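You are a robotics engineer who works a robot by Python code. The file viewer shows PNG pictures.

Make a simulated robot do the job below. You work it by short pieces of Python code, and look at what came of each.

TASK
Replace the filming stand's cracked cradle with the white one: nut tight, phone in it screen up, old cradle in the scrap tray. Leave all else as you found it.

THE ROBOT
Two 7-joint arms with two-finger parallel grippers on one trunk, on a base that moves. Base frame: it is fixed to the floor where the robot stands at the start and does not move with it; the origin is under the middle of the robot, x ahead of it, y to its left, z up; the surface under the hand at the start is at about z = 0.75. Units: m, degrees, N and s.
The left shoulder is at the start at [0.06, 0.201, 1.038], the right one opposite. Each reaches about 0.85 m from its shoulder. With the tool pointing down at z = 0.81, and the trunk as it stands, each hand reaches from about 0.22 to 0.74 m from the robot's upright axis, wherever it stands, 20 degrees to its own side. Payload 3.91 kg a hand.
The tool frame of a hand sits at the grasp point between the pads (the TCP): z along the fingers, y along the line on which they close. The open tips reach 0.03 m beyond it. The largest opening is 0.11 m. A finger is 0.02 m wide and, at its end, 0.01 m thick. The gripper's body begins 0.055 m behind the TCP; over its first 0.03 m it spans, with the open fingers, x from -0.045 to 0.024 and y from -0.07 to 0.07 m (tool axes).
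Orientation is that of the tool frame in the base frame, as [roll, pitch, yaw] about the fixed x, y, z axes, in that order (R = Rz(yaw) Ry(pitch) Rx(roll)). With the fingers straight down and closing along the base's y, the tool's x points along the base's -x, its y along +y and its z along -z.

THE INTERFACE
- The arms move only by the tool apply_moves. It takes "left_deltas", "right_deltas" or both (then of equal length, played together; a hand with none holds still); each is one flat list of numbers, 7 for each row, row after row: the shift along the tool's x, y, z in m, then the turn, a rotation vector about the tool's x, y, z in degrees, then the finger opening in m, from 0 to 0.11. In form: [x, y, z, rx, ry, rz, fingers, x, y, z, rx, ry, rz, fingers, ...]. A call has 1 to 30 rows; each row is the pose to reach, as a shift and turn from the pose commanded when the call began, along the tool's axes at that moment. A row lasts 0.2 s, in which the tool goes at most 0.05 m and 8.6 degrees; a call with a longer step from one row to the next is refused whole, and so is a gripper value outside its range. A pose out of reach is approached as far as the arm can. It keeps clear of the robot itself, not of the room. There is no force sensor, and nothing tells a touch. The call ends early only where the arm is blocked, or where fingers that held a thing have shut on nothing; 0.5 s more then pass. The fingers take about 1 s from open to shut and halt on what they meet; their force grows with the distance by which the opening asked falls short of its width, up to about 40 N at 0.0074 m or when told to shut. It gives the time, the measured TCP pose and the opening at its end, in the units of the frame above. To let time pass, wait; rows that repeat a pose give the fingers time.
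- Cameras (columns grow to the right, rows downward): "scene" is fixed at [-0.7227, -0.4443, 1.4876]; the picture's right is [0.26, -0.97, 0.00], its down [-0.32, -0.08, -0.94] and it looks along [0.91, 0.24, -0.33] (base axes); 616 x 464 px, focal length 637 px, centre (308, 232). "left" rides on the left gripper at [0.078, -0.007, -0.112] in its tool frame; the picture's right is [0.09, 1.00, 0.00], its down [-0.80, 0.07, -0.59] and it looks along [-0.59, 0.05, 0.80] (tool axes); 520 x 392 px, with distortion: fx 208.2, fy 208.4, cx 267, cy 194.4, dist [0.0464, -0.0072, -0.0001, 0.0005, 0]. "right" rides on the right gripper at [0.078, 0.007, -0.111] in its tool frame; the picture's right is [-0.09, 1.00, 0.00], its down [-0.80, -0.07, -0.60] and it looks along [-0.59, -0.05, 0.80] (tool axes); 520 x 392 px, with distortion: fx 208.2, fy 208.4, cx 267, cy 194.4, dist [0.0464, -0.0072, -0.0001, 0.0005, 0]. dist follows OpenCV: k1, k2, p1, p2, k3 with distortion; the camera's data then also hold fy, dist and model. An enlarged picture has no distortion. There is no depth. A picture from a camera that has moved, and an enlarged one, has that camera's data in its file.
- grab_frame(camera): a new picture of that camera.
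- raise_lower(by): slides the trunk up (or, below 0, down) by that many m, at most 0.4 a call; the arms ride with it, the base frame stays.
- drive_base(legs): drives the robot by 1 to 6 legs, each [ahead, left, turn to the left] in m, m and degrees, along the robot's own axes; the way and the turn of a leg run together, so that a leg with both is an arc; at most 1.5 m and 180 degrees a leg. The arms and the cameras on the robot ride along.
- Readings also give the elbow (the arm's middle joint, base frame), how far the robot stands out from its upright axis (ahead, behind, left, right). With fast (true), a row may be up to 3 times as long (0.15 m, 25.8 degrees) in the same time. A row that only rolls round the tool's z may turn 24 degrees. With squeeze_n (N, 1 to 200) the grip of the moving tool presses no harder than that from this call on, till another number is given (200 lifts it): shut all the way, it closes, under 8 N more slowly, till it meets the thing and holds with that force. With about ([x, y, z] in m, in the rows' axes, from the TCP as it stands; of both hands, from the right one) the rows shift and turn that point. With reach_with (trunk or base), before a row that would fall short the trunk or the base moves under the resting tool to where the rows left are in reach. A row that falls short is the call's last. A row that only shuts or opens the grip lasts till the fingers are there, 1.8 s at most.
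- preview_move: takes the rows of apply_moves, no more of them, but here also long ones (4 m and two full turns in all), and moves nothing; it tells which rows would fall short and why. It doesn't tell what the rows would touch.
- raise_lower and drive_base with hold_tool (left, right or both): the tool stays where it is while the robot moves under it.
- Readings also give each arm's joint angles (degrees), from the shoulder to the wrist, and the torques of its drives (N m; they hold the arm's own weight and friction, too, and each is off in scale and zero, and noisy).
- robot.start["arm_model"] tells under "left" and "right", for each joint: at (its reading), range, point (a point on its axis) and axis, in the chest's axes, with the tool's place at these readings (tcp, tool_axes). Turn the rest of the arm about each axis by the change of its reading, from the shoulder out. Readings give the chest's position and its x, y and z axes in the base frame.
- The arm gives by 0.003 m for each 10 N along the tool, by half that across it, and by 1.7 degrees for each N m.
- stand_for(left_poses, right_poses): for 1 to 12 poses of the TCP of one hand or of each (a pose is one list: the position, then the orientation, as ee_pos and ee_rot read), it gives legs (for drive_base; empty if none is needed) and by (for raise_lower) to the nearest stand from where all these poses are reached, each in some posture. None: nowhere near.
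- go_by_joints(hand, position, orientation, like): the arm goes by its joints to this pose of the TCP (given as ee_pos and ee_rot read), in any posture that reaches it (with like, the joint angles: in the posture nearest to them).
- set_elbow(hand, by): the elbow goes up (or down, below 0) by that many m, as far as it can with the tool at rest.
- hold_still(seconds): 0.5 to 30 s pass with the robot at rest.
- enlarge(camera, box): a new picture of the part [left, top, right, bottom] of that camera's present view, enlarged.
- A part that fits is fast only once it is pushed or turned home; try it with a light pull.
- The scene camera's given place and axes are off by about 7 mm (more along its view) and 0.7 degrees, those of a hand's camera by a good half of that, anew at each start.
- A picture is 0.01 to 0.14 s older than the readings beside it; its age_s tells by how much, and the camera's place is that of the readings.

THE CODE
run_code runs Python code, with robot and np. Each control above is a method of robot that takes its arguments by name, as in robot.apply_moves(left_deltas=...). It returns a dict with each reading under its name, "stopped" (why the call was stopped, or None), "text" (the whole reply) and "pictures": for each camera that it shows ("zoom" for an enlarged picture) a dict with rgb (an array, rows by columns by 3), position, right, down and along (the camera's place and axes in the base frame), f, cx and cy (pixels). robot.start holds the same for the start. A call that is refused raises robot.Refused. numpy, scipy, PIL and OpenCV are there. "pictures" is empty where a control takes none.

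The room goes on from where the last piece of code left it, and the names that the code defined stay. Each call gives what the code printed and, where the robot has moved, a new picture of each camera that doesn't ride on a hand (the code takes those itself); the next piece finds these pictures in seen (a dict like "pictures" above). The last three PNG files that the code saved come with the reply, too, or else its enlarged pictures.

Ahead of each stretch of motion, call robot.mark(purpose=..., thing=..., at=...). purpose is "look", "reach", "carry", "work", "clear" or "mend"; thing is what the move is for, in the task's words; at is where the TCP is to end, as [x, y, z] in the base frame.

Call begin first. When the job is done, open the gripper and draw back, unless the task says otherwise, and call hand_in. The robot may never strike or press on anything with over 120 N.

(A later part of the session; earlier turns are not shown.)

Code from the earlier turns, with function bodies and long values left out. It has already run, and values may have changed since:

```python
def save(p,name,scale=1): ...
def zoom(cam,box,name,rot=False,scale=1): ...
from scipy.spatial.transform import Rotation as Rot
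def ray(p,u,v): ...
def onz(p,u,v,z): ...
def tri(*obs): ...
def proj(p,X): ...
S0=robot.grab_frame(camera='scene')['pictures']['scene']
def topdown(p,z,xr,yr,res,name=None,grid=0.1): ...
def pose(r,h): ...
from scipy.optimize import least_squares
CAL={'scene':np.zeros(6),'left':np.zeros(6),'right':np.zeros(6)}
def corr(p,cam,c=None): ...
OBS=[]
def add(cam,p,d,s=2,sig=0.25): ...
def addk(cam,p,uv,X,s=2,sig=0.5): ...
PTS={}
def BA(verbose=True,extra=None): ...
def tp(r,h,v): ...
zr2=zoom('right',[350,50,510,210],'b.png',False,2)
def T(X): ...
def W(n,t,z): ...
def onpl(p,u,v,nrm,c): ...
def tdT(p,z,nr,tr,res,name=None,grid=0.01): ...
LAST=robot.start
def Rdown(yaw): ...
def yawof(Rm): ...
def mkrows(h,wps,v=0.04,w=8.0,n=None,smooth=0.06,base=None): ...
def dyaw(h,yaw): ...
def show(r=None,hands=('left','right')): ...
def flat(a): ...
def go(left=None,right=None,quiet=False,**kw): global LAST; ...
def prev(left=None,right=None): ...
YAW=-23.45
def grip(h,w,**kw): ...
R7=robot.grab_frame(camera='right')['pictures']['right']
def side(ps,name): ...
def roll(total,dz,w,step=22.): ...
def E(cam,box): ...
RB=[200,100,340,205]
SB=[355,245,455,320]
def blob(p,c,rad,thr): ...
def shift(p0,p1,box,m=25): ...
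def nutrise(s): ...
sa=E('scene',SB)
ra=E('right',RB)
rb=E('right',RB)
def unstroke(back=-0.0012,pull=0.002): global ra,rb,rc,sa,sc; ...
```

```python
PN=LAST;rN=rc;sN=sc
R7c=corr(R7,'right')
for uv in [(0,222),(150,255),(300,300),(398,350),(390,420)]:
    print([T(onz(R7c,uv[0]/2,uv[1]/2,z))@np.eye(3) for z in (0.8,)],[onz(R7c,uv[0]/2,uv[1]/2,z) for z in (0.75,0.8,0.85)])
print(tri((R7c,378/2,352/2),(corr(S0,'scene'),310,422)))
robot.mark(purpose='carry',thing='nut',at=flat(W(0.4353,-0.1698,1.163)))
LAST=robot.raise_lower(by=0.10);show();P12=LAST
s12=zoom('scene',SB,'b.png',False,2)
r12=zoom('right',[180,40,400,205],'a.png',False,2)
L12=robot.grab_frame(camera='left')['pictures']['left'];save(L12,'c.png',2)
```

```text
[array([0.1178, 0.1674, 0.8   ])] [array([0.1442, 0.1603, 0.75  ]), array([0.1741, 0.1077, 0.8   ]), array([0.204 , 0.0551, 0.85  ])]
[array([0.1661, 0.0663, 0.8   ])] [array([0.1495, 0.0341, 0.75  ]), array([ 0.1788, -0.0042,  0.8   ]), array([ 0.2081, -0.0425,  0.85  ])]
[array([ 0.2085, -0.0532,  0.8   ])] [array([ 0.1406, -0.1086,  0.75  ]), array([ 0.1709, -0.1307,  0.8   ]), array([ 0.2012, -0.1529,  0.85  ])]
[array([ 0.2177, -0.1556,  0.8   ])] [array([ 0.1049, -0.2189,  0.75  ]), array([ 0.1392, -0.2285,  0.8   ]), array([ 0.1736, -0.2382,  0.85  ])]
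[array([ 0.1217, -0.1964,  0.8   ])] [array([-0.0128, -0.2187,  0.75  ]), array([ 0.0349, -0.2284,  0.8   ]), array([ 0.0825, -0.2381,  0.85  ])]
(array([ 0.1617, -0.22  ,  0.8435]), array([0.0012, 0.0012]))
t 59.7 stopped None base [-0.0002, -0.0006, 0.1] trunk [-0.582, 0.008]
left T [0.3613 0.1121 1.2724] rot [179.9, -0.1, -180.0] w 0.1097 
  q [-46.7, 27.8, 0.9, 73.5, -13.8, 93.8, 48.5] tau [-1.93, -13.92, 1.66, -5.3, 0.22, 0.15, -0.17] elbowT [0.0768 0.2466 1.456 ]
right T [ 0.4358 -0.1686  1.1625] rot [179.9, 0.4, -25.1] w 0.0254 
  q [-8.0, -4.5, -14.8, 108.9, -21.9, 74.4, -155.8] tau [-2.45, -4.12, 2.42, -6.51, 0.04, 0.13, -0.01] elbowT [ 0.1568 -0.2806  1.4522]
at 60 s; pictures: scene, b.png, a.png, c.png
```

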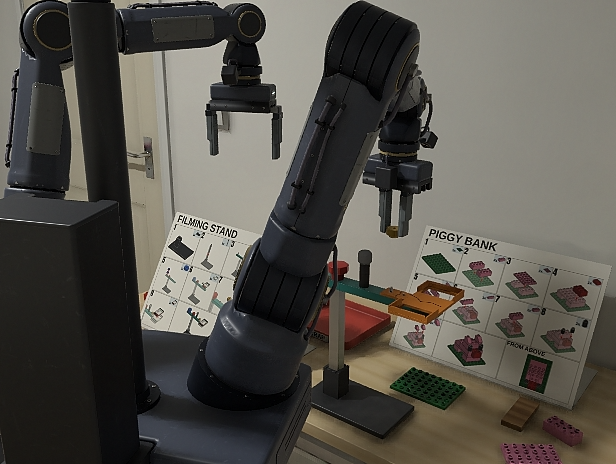

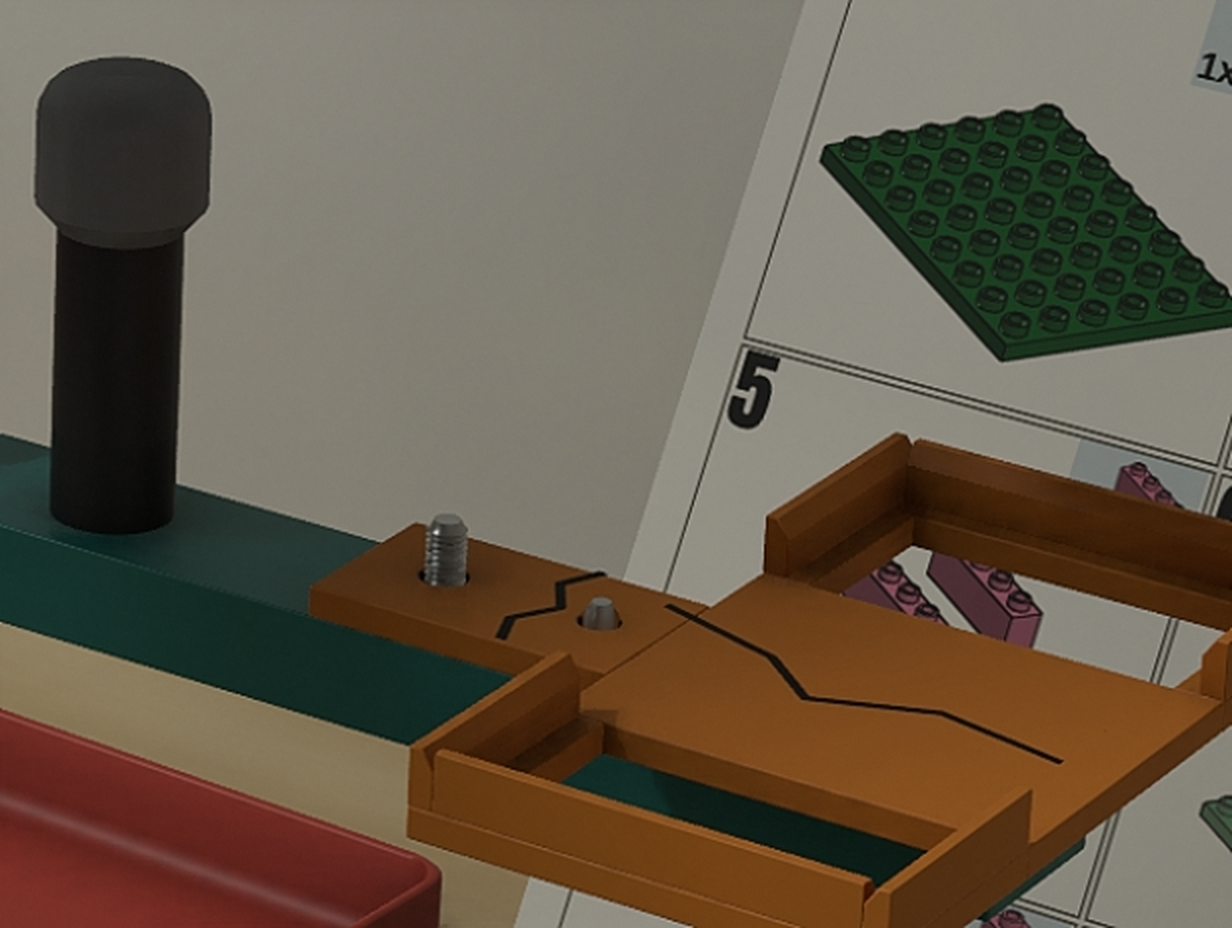

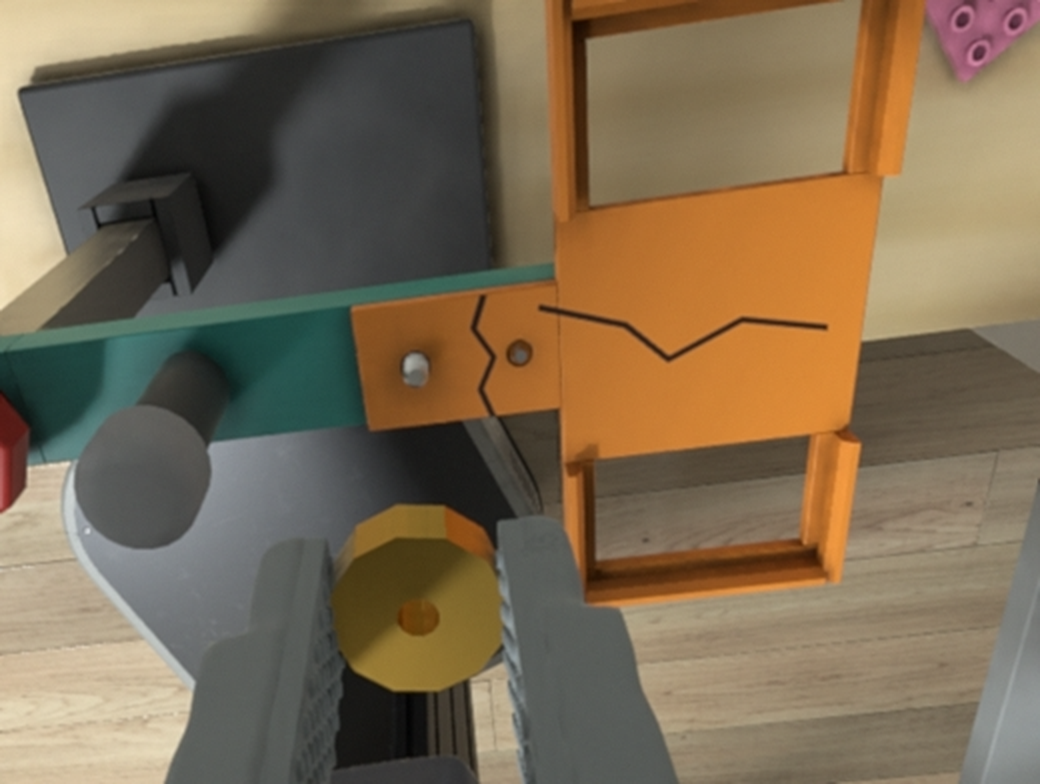

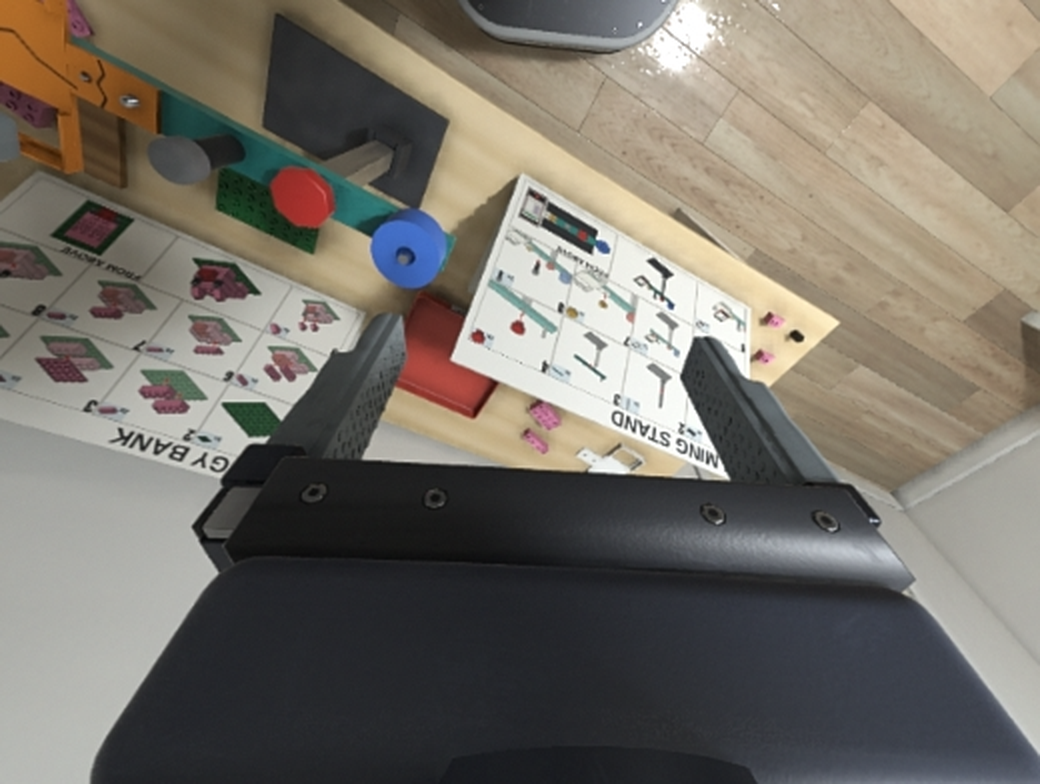

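```python
lw=zoom('left',[240,185,340,260],'a.png',True,2)
l12=zoom('left',[0,0,130,98],'b.png',False,2)
tdT(corr(L12,'left'),0.755,(0.3,1.0),(-0.2,0.75),0.0008,'c.png',0.05)
```

```text
at 60 s; pictures: a.png, b.png, c.png
```

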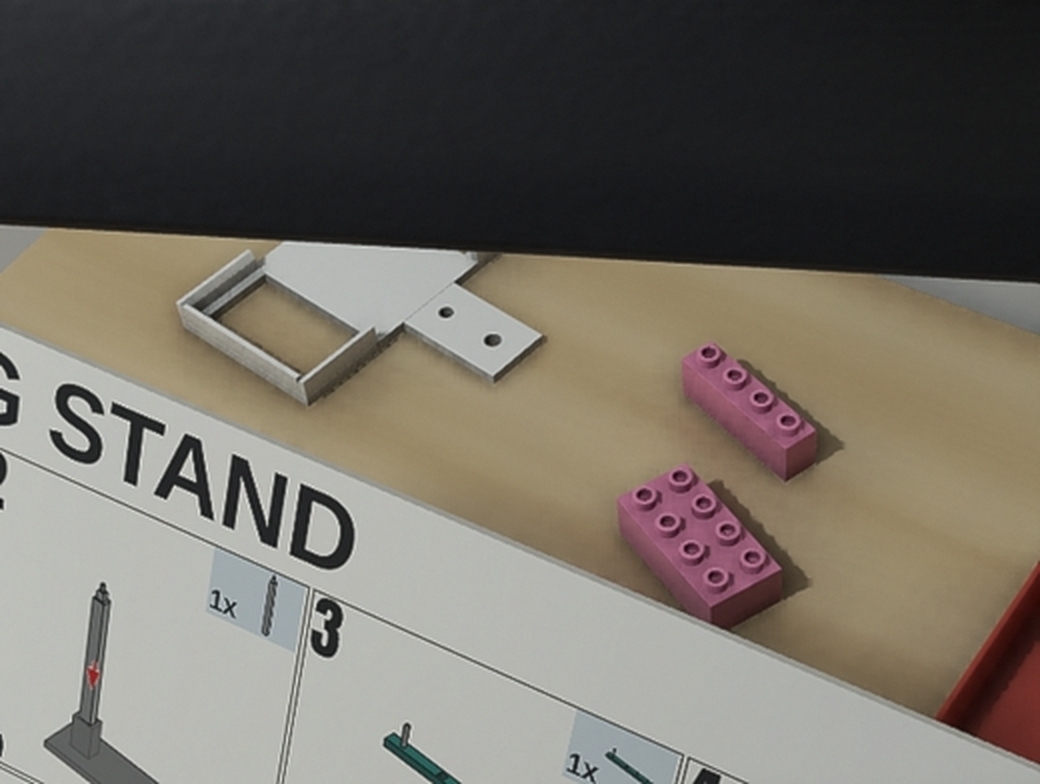

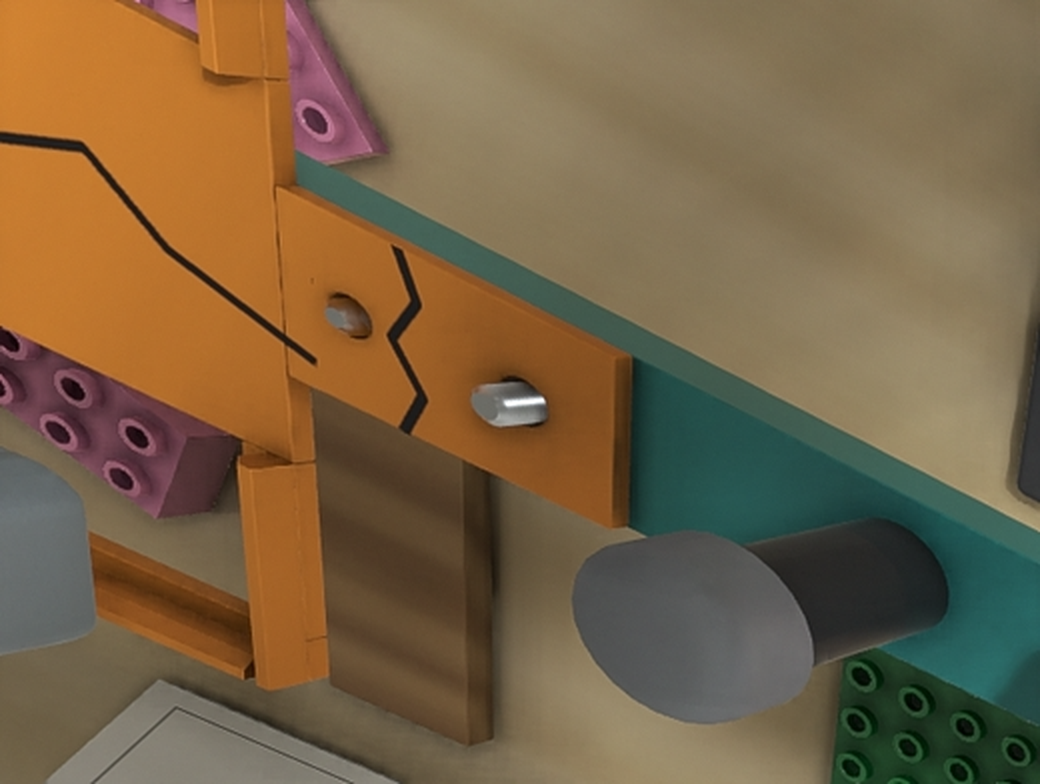

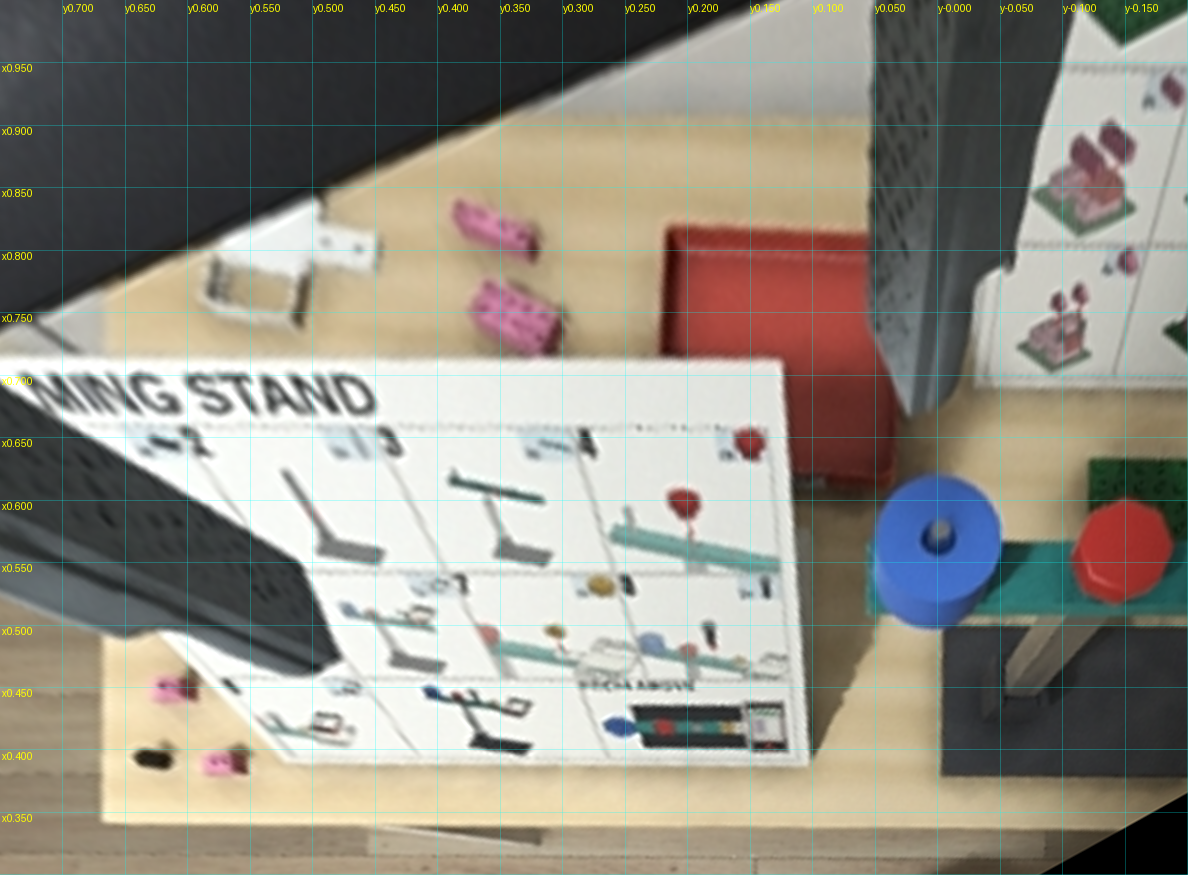

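```python
add('scene',s12,dict(stud=(447,520),pin3=(600,601.5),k1=(562,585),k2=(558,608),k3=(511,620),k4=(668,607),k5=(772,657),k6=(807,697),k7=(942,713),k8=(1062,762)))
add('right',r12,dict(stud=(414,376),pin3=(520,355),k1=(476,327),k2=(493,357),k3=(482,390),k4=(539,307),k5=(625,324),k6=(669,358),k7=(742,319),k8=(827,327)))
add('left',l12,dict(stud=(486,405),pin3=(336,319),k1=(422,400),k2=(392,336),k3=(417,306),k4=(316,361),k5=(169,250),k6=(82,146),pk1=(313,119),pigr=(177,707)))
BA(False);print(CAL)
for k in ['stud','pin3','k1','k2','k3','k4','k5','k6','k7','k8','nut2']: print(k,T(PTS[k]))
print('sheet top',T(tri((corr(L12,'left'),450/2,360/2),(corr(zr2,'right'),574/2,737/2))[0]))
lwc=corr(lw,'left')
hs=T(onz(lwc,520-493/2,392-340/2,0.755));hp=T(onz(lwc,520-446/2,392-312/2,0.755));print(hs,hp)
c1=T(onz(lwc,520-178/2,392-303/2,0.764));c2=T(onz(lwc,520-305/2,392-383/2,0.764));print(c1,c2,np.degrees(np.arctan2(*(c2-c1)[[1,0]])))
goal=W(0.14,0.107,0);th=np.radians(-45.1)
al=Rot.from_rotvec([0,0,-th/2]).apply(goal)/np.sinc(th/2/np.pi);print(goal,al)
robot.mark(purpose='reach',thing='cracked cradle',at=flat(W(0.485,-0.2415,1.05)))
LAST=robot.drive_base(legs=[[float(al[0]),float(al[1]),-45.1]]);show();P13=LAST
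print(T(LAST['robot x, y, heading'][:2]+[0]))
L13=robot.grab_frame(camera='left')['pictures']['left'];save(L13,'c.png',2)
```

```text
cost 264.95009537731875 358
{'scene': array([-0.0017, -0.0027,  0.0015,  0.0084,  0.0077, -0.0045]), 'left': array([-0.0043, -0.0033, -0.0011,  0.0047, -0.005 ,  0.0036]), 'right': array([-0.0002,  0.0002,  0.0023, -0.0068, -0.0045,  0.0138])}
stud [ 0.4351 -0.1695  1.029 ]
pin3 [ 0.4349 -0.1955  1.0237]
k1 [ 0.4424 -0.1852  1.0207]
k2 [ 0.4344 -0.1891  1.021 ]
k3 [ 0.4271 -0.1853  1.0208]
k4 [ 0.4447 -0.201   1.0209]
k5 [ 0.438  -0.2214  1.0213]
k6 [ 0.4283 -0.2322  1.0217]
k7 [ 0.4354 -0.2493  1.0216]
k8 [ 0.4308 -0.2698  1.0218]
nut2 [ 0.4352 -0.1694  1.0363]
sheet top [0.5388 0.1018 1.0131]
[0.7977 0.4607 0.755 ] [0.8024 0.4862 0.755 ]
[0.7488 0.579  0.764 ] [0.7359 0.5078 0.764 ] -100.22269025545836
[0.1708 0.0435 0.    ] [0.1447 0.1084 0.    ]
t 62.2 stopped None base [0.1734, 0.0403, -45.1] trunk [-0.582, 0.008]
left T [ 0.474  -0.0705  1.2744] rot [179.9, -0.1, 134.7] w 0.1097 
  q [-46.8, 27.7, 0.9, 73.5, -13.8, 93.9, 48.5] tau [-1.8, -12.07, 1.79, -5.69, 0.24, -0.03, -0.18] elbowT [0.3688 0.2239 1.4573]
right T [ 0.3249 -0.3227  1.1629] rot [180.0, 0.3, -70.3] w 0.0254 
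  q [-8.0, -4.6, -14.7, 108.9, -22.0, 74.5, -155.8] tau [-1.95, -3.27, 2.09, -6.56, 0.06, -0.03, -0.05] elbowT [ 0.0503 -0.2033  1.4541]
[0.1437 0.1051 0.    ]
at 62 s; pictures: scene, c.png
```

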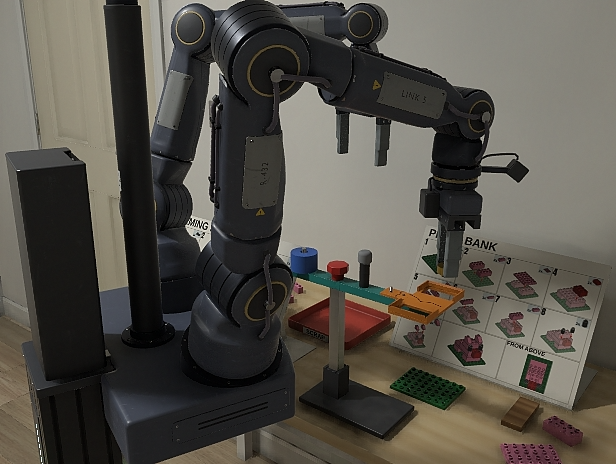

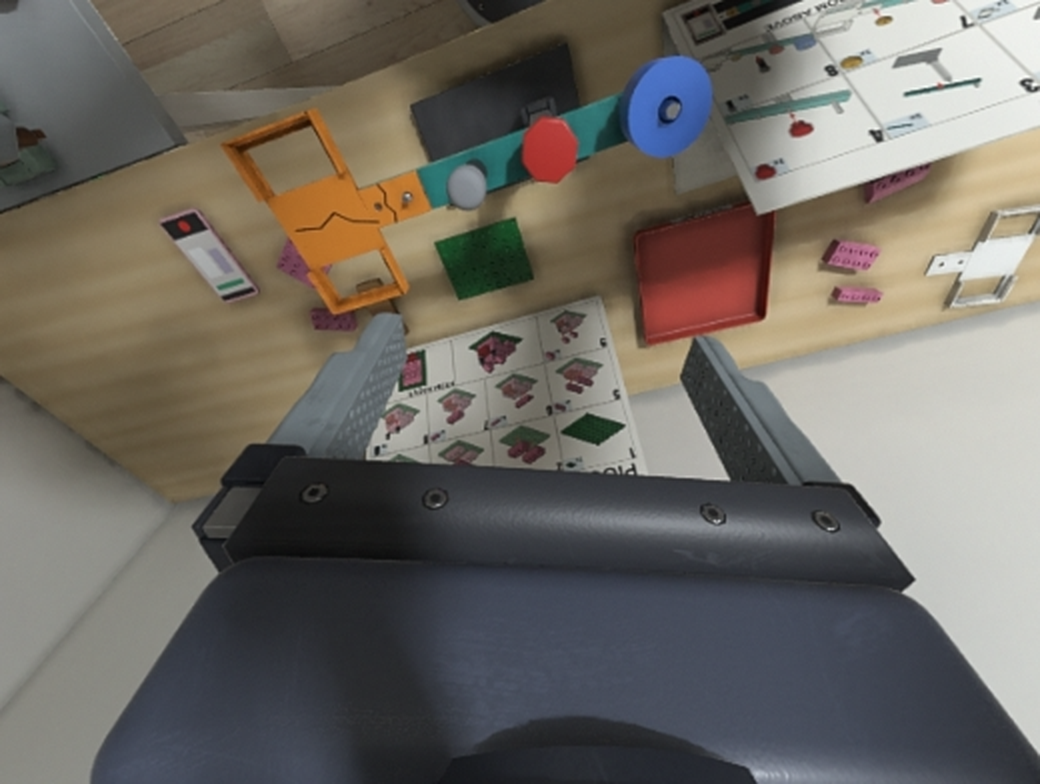

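```python
OBS[:]=[(o[0],o[1],o[2],o[3],'pk2',o[5]) if (o[1] is l12 and isinstance(o[4],str) and o[4]=='pk1') else o for o in OBS]
BA(False);print(CAL)
l13=zoom('left',[100,45,260,165],'a.png',False,2)
print(proj(corr(l13,'left'),[PTS[k] for k in ['stud','pin3','k4','k6','k8']])*2)
s13=zoom('scene',[320,105,410,175],'b.png',False,2)
print(proj(corr(s13,'scene'),[tp(P13,'left',[.01,y,.03]) for y in (-.055,.055)])*2)
tdT(corr(L13,'left'),0.755,(0.3,1.0),(-0.2,0.75),0.0008,'c.png',0.05)
for k in ['stud','pin3','k4','k6','k8']: print(k,T(PTS[k]))
lw13=E('left',[440,90,520,165])
```

```text
cost 58.98985726519132 358
{'scene': array([-0.0032, -0.0067, -0.0001,  0.0048,  0.0088, -0.0046]), 'left': array([-0.0047, -0.0041, -0.0016,  0.0001, -0.003 ,  0.0047]), 'right': array([ 0.0002,  0.0008,  0.0017, -0.003 , -0.0071,  0.0108])}
[[664.1509 345.6041]
 [573.9406 374.4345]
 [577.408  418.2537]
 [431.6371 393.0792]
 [307.2775 450.7418]]
[[737.8051 790.0185]
 [282.4346 635.1432]]
stud [ 0.4364 -0.1688  1.0283]
pin3 [ 0.4363 -0.1948  1.0228]
k4 [ 0.4461 -0.2004  1.02  ]
k6 [ 0.4298 -0.2315  1.0206]
k8 [ 0.4323 -0.2692  1.021 ]
at 62 s; pictures: a.png, b.png, c.png
```

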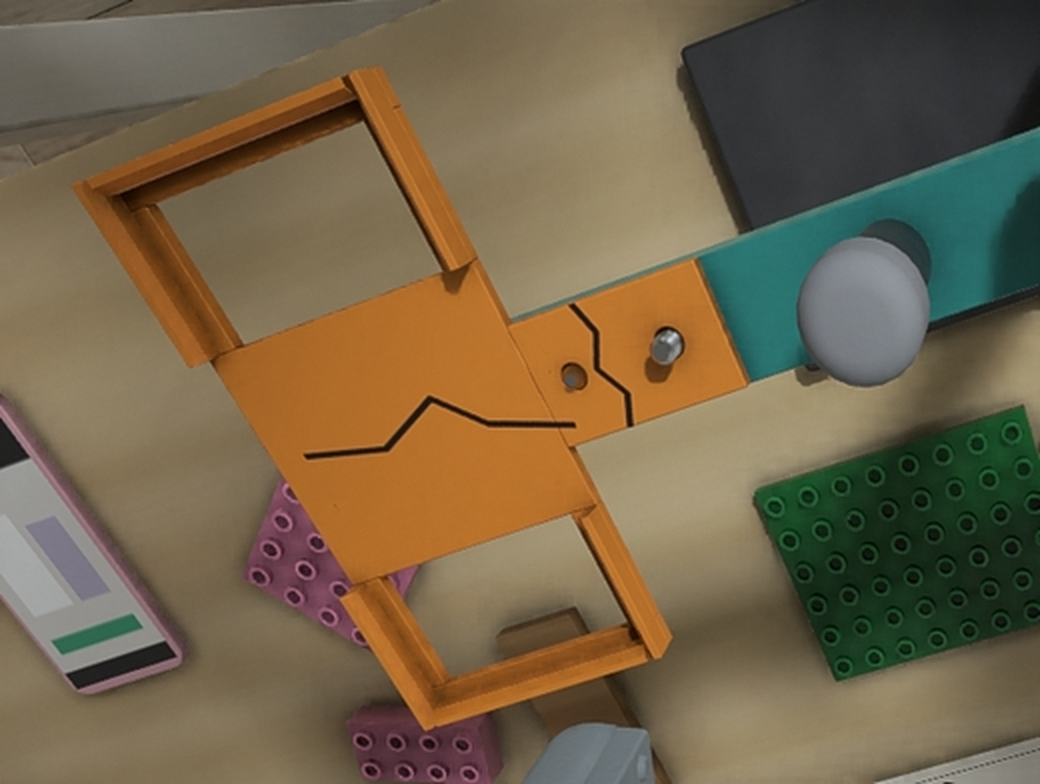

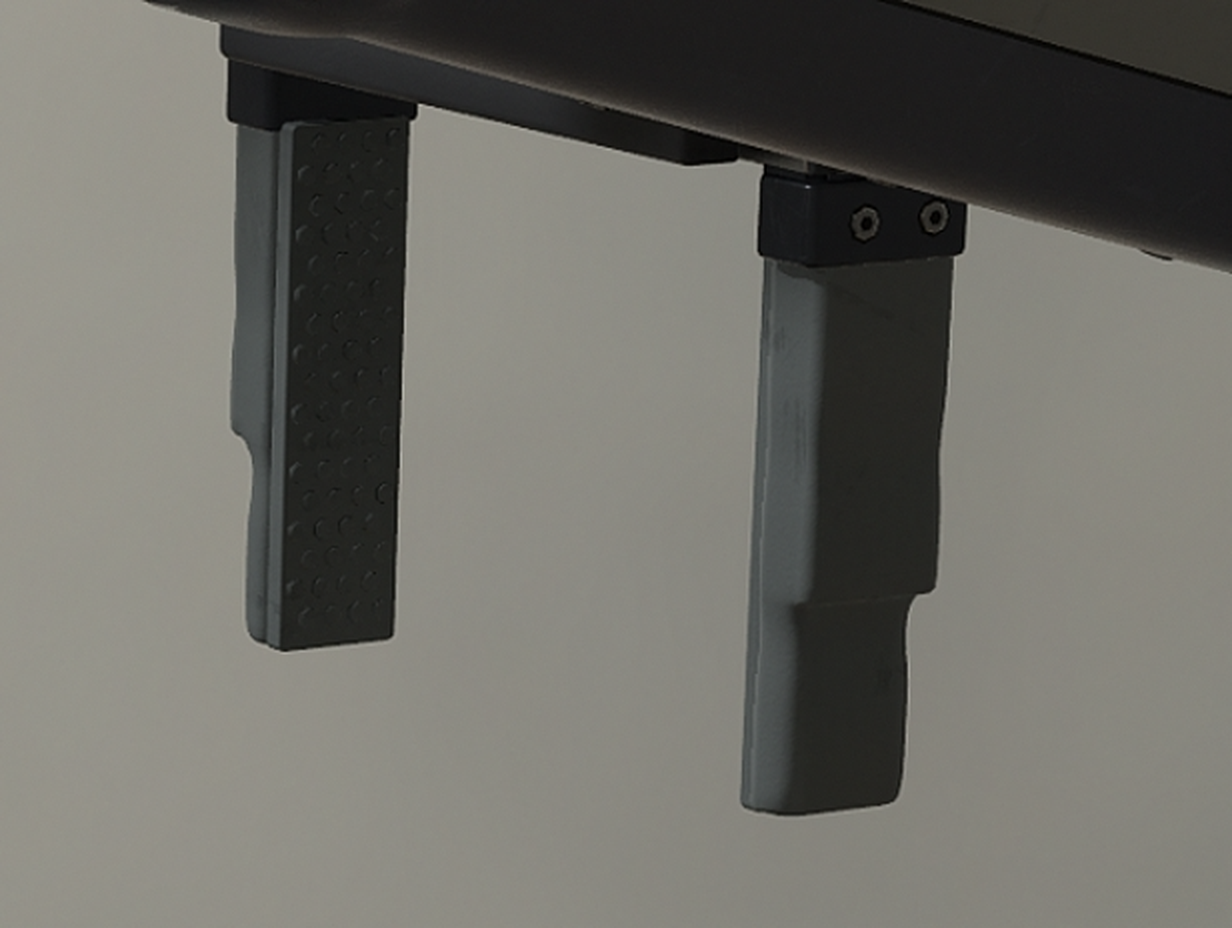

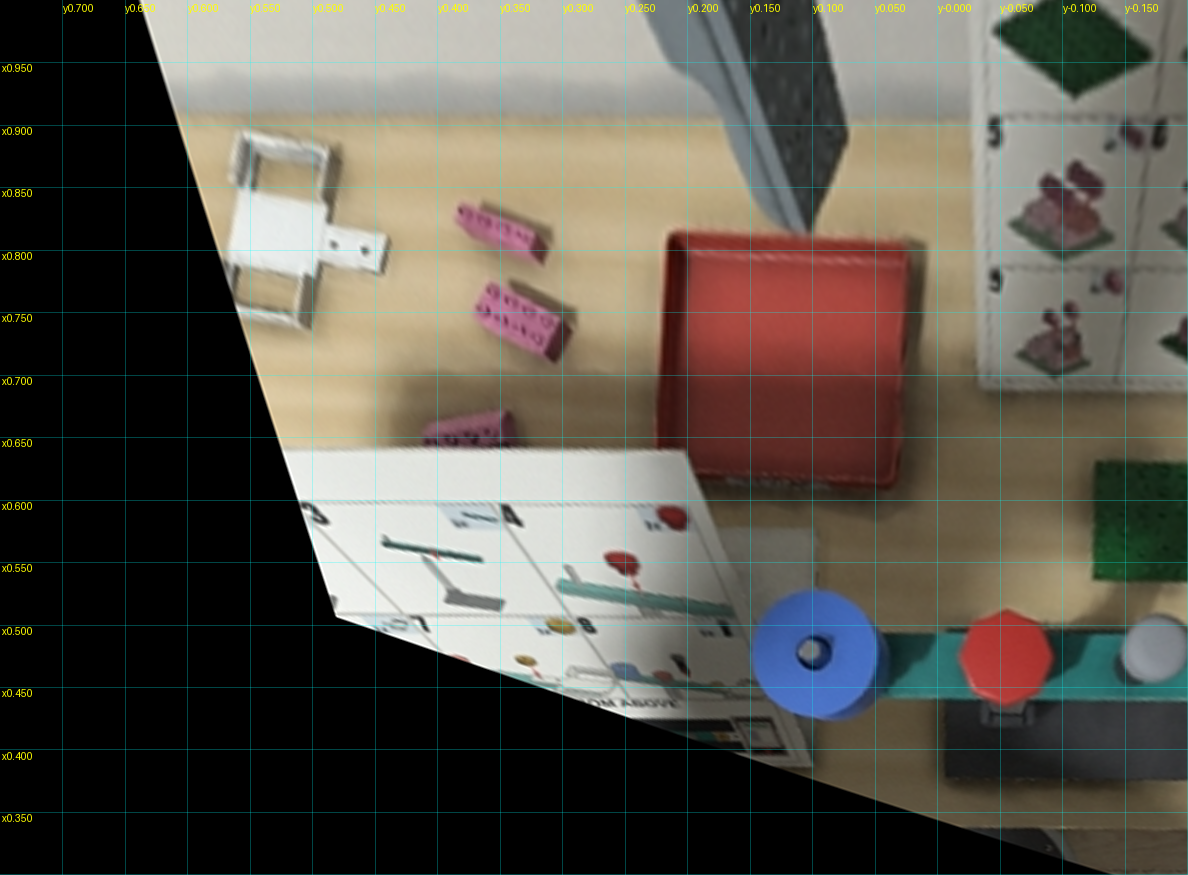

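```python
CG=W(0.4855,-0.2418,1.048)
rl=mkrows('left',[(W(0.4855,-0.225,1.17),dyaw('left',YAW)*0.85,0.095),(W(0.4855,-0.2418,1.08),dyaw('left',YAW),0.09)],v=0.036)
p=T(LAST['right_ee_pos'])
rr=mkrows('right',[(W(0.325,-0.44,p[2]),0,0)],n=6);rr[:,6]=0
rr=np.r_[rr,np.repeat(rr[-1:],len(rl)-len(rr),0)]
prev(rl,rr)
go(rl,rr);P14=LAST
L14=robot.grab_frame(camera='left')['pictures']['left'];save(L14,'a.png',2)
LB=[180,40,420,221]
l14=zoom('left',LB,'b.png',False,2)
SB2=[375,255,475,330]
s14=zoom('scene',SB2,'c.png',False,2)
```

```text
every row is in reach
t 65.8 stopped None base [0.1733, 0.0403, -45.1] trunk [-0.582, 0.008]
left T [ 0.4843 -0.2401  1.0803] rot [179.9, 0.3, 156.4] w 0.0888 
  q [-49.0, 61.9, -3.7, 57.6, -10.9, 75.5, 72.6] tau [-3.27, -23.53, 1.28, -5.1, 0.22, -0.02, -0.16] elbowT [0.3926 0.0502 1.3644]
right T [ 0.3279 -0.4398  1.1625] rot [180.0, 0.1, -70.4] w 0.0254 
  q [43.8, 6.5, 22.4, 91.1, -21.8, 76.0, -172.5] tau [-2.89, -10.78, 2.3, -6.24, -0.03, 0.01, -0.01] elbowT [ 0.0915 -0.244   1.4432]
at 66 s; pictures: scene, a.png, b.png, c.png
```

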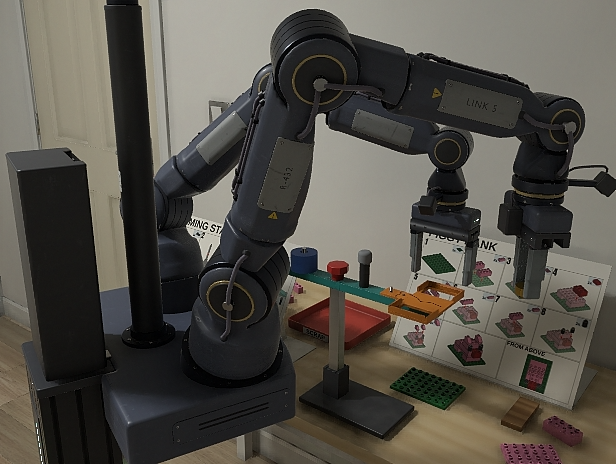

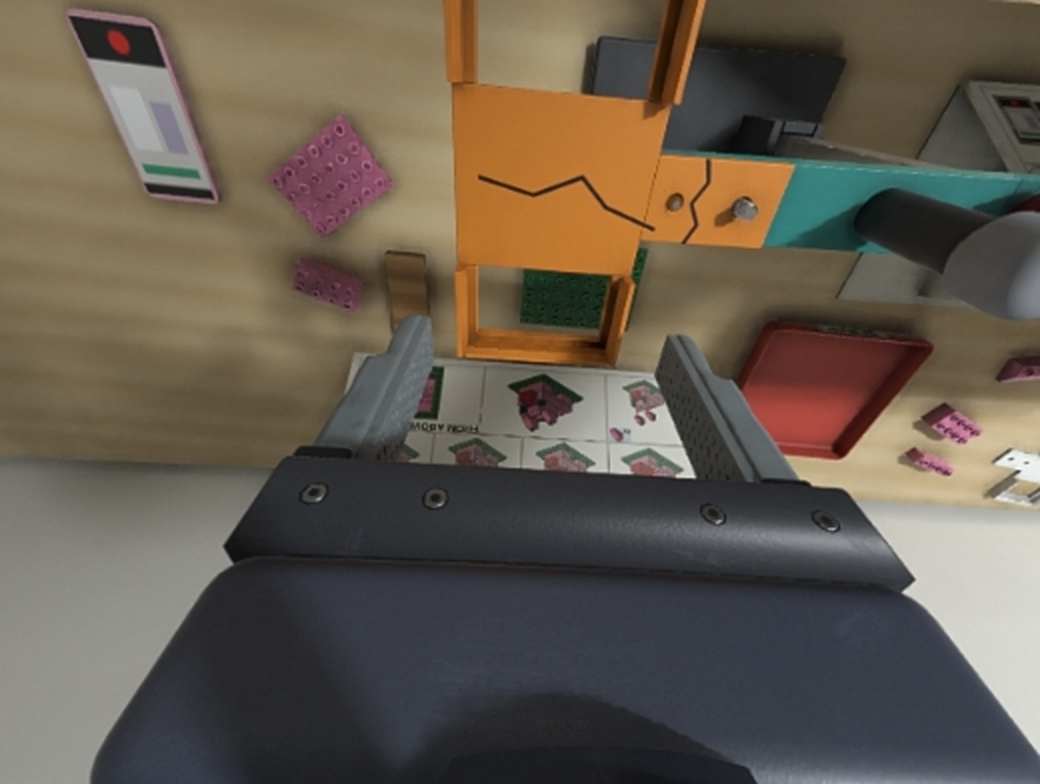

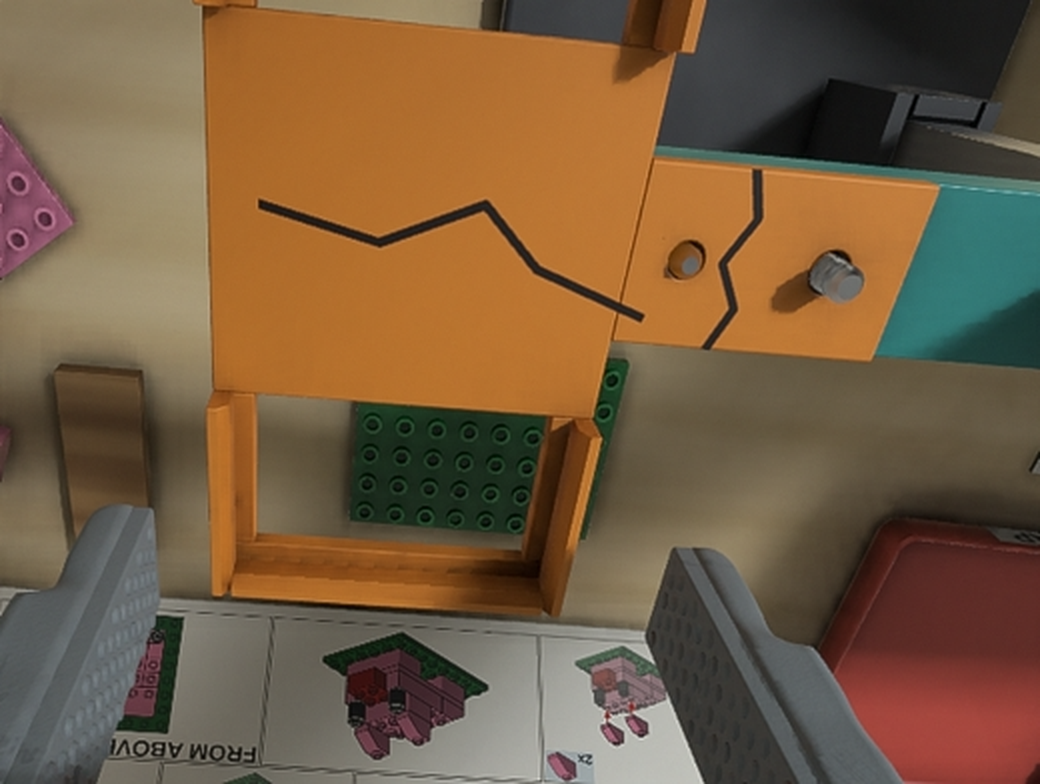

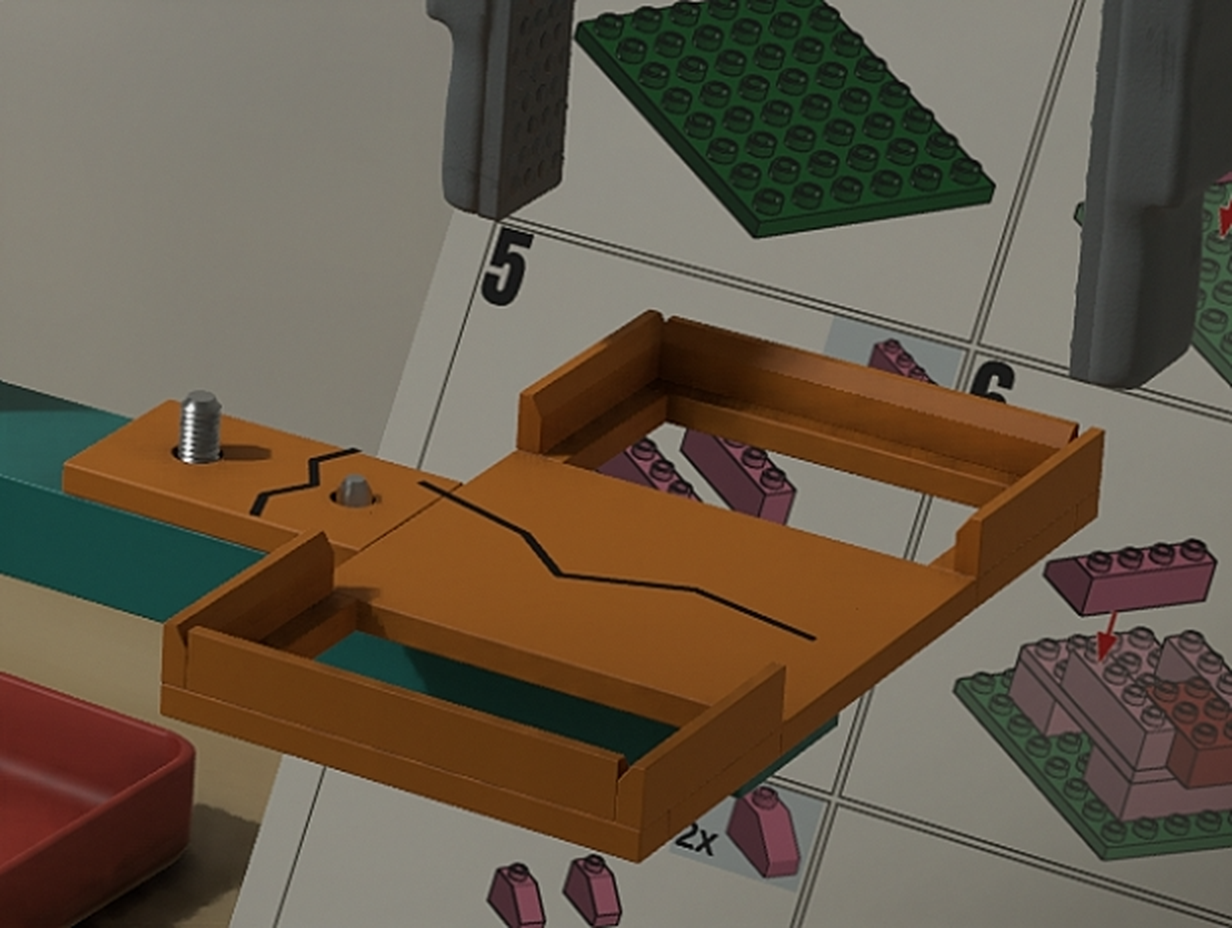

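```python
d14=dict(stud=(847,285),pin3=(690,264),k1=(733,309),k2=(723,265),k3=(759,216),k4=(643,319),k5=(538,269),k6=(486,205),k7=(380,243),k8=(259,204))
def offs(p,cam,d,s=2,rot=False):
    pc=corr(p,cam);X=np.array([PTS[k] for k in d]);uv=np.array(list(d.values()))/s
    o=least_squares(lambda x:(proj(pc,X+x)-uv).ravel(),np.zeros(3),x_scale=0.001)
    print('map->reading offset (T) mm',T(o.x)*1000,'rms px',np.sqrt(np.mean(o.fun**2)));return o.x
o14=offs(l14,'left',d14)
hw=0.0888/2
print(proj(corr(l14,'left'),[tp(P14,'left',[.01,y,.03]) for y in (-hw,hw)])*2)
print(proj(corr(s14,'scene'),[tp(P14,'left',[.01,y,.03]) for y in (-hw,hw)])*2)
print(proj(corr(s14,'scene'),[tp(P14,'left',[.01,y,.03])-o14 for y in (-hw,hw)])*2)
lc=corr(l14,'left');zf=PTS['k6'][2]+o14[2]-0.0002
C=np.array([T(onz(lc,u/2,v/2,zf)) for u,v in [(204,7),(214,389),(672,54),(594,417)]]);print(C)
print(np.degrees(np.arctan2(*(C[1]-C[0])[[1,0]])),np.degrees(np.arctan2(*(C[3]-C[2])[[1,0]])),np.degrees(np.arctan2(*(C[3]-C[1])[[1,0]])))
tdT(lc,zf,(0.38,0.53),(-0.30,-0.13),0.0002,'a.png',0.02)
```

```text
map->reading offset (T) mm [ 1.1152  0.2839 -1.1564] rms px 0.7776010273722883
[[150.5333 498.5477]
 [670.3032 537.1725]]
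[[1061.7536  377.6095]
 [ 501.0527  222.4998]]
[[1060.9297  373.0612]
 [ 499.5951  217.9697]]
[[ 0.4071 -0.2774  1.0193]
 [ 0.4662 -0.2779  1.0193]
 [ 0.4076 -0.2052  1.0193]
 [ 0.4663 -0.2048  1.0193]]
-0.49024046310794733 0.3665796112976905 89.87001263419107
at 66 s; pictures: a.png
```

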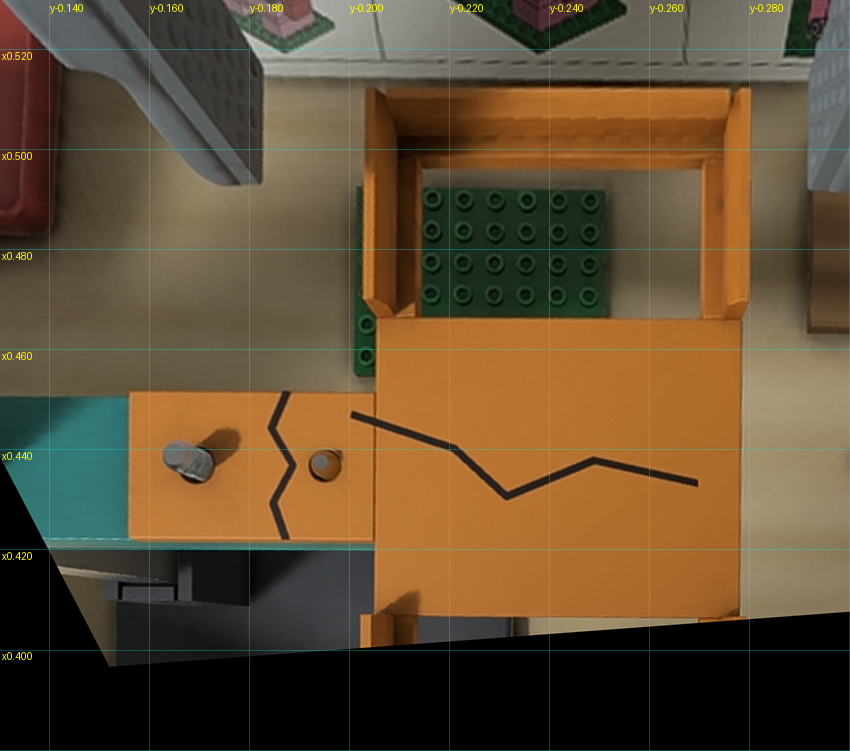

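```python
CG=W(0.4865,-0.2416,1.0476)
rl=mkrows('left',[(CG,dyaw('left',-23.2),0.084)],v=0.012)
go(rl);P15=LAST
l15=E('left',LB);s15=E('scene',SB2)
grip('left',0.0,squeeze_n=25);P16=LAST
l16=E('left',LB);s16=E('scene',SB2)
save(l15,'a.png',2);save(l16,'b.png',2);side([s15,s16],'c.png')
print(shift(s14,s16,(85,190,115,235)),shift(s14,s16,(210,235,300,300)))
```

```text
t 67.4 stopped None base [0.1733, 0.0403, -45.1] trunk [-0.582, 0.008]
left T [ 0.4873 -0.2416  1.0472] rot [-180.0, -0.3, 156.9] w 0.083 
  q [-48.0, 64.2, -3.8, 59.3, -10.7, 71.4, 72.8] tau [-2.86, -23.61, 1.41, -5.24, 0.18, 0.05, -0.2] elbowT [0.3971 0.0437 1.3516]
t 68.2 stopped None base [0.1733, 0.0403, -45.1] trunk [-0.582, 0.008]
left T [ 0.4874 -0.2415  1.0474] rot [179.8, -0.3, 156.9] w 0.0733 
  q [-48.0, 64.3, -3.8, 59.1, -10.7, 71.6, 72.8] tau [-2.99, -23.59, 1.41, -5.57, 0.19, 0.12, -0.18] elbowT [0.4007 0.0419 1.3519]
[-0.3133 -0.0929  0.9602] [-0.4876 -0.7662  0.9718]
at 68 s; pictures: scene, a.png, b.png, c.png
```

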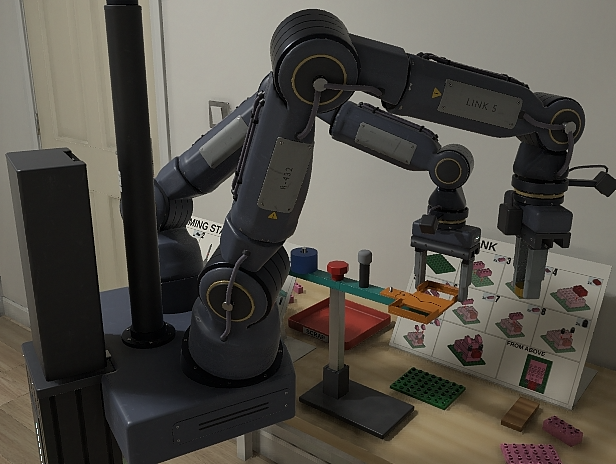

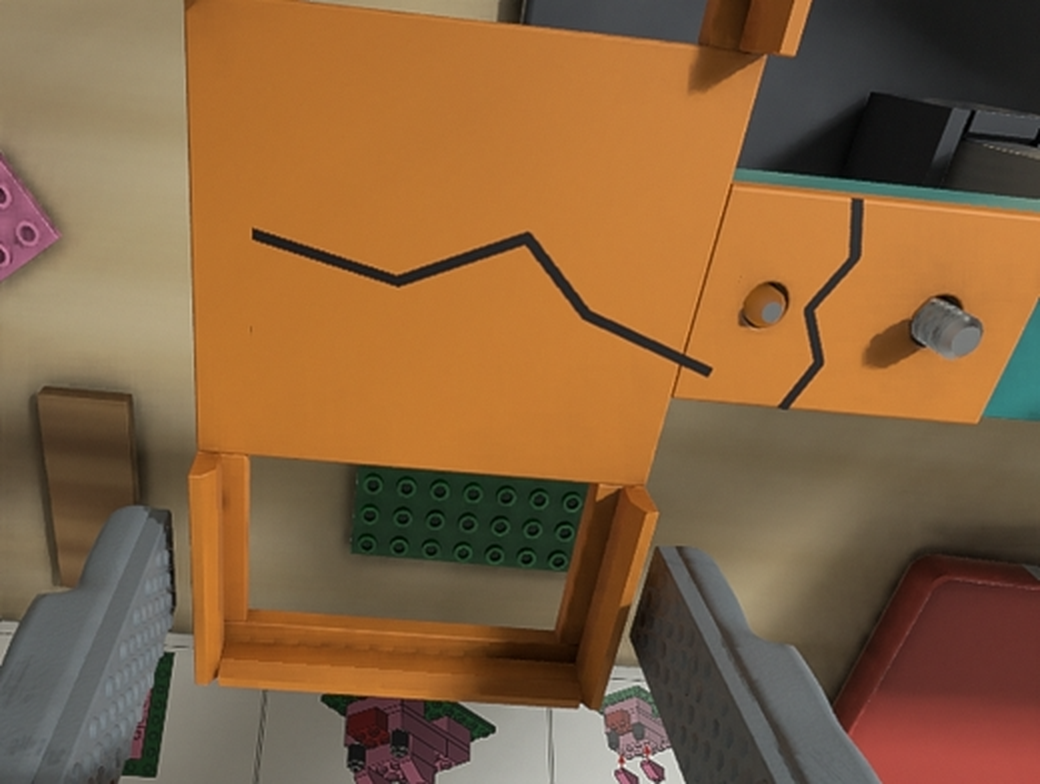

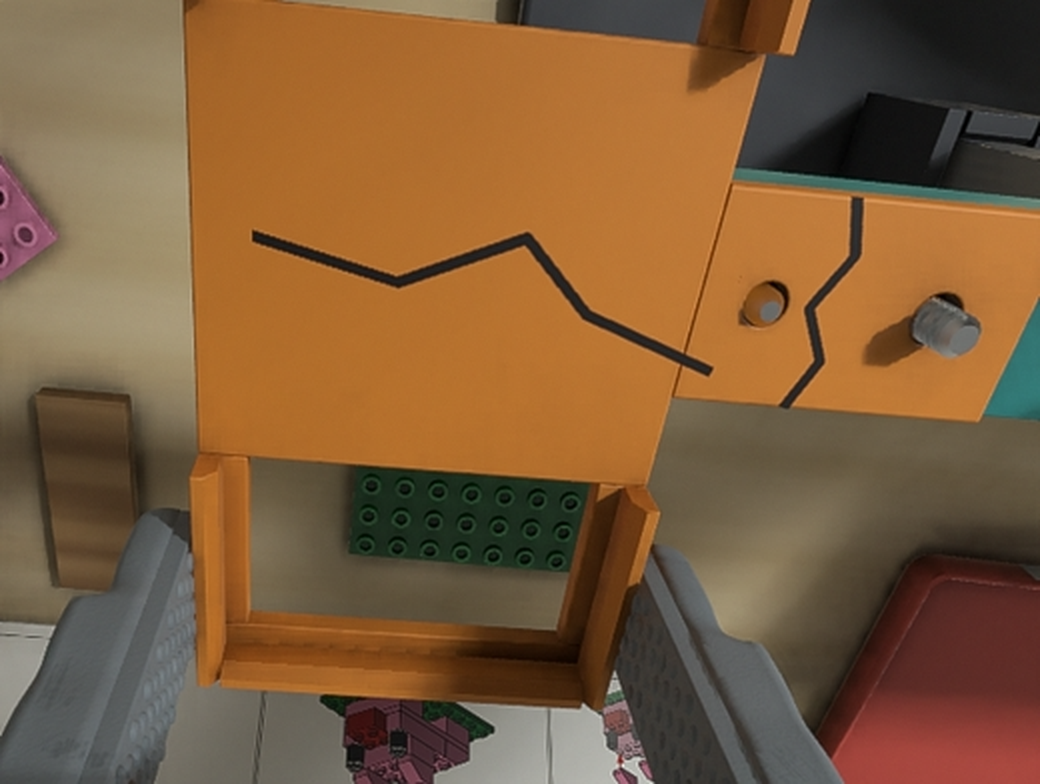

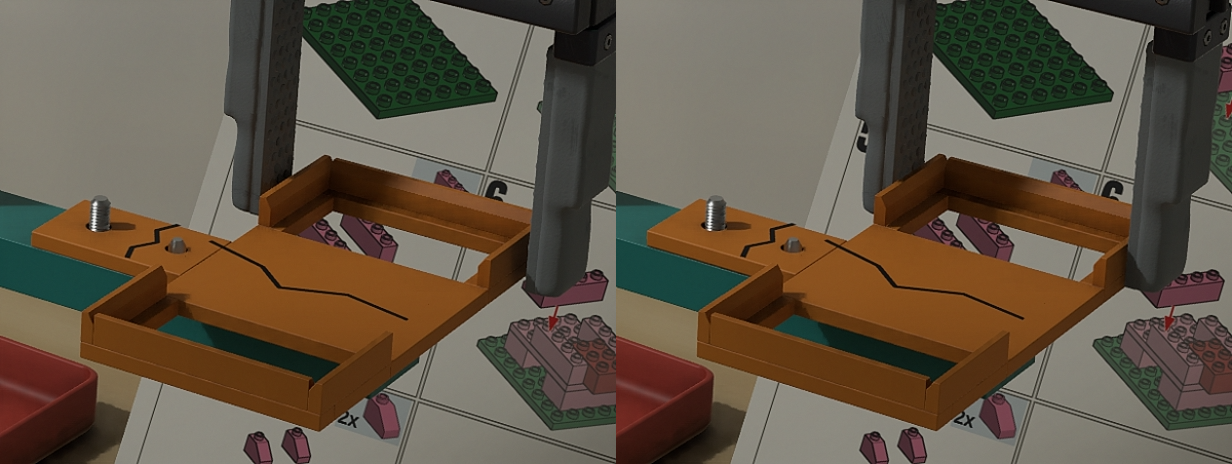

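```python
TR=W(0.76,0.105,0.787)
robot.mark(purpose='carry',thing='old cradle',at=flat(TR))
go(left=np.array([[0,0,-z,0,0,0,0] for z in (0.002,0.006,0.011,0.017,0.022)]));P17=LAST
l17=E('left',LB);s17=E('scene',SB2)
save(l17,'a.png',2);save(s17,'b.png',2)
```

```text
t 69.7 stopped None base [0.1733, 0.0403, -45.1] trunk [-0.582, 0.008]
left T [ 0.4863 -0.2422  1.0682] rot [179.8, -0.3, 156.9] w 0.0732 
  q [-48.4, 63.2, -3.8, 57.3, -10.5, 74.7, 72.6] tau [-3.27, -23.6, 1.66, -5.36, 0.24, 0.17, -0.14] elbowT [0.3989 0.0473 1.3572]
at 70 s; pictures: scene, a.png, b.png
```

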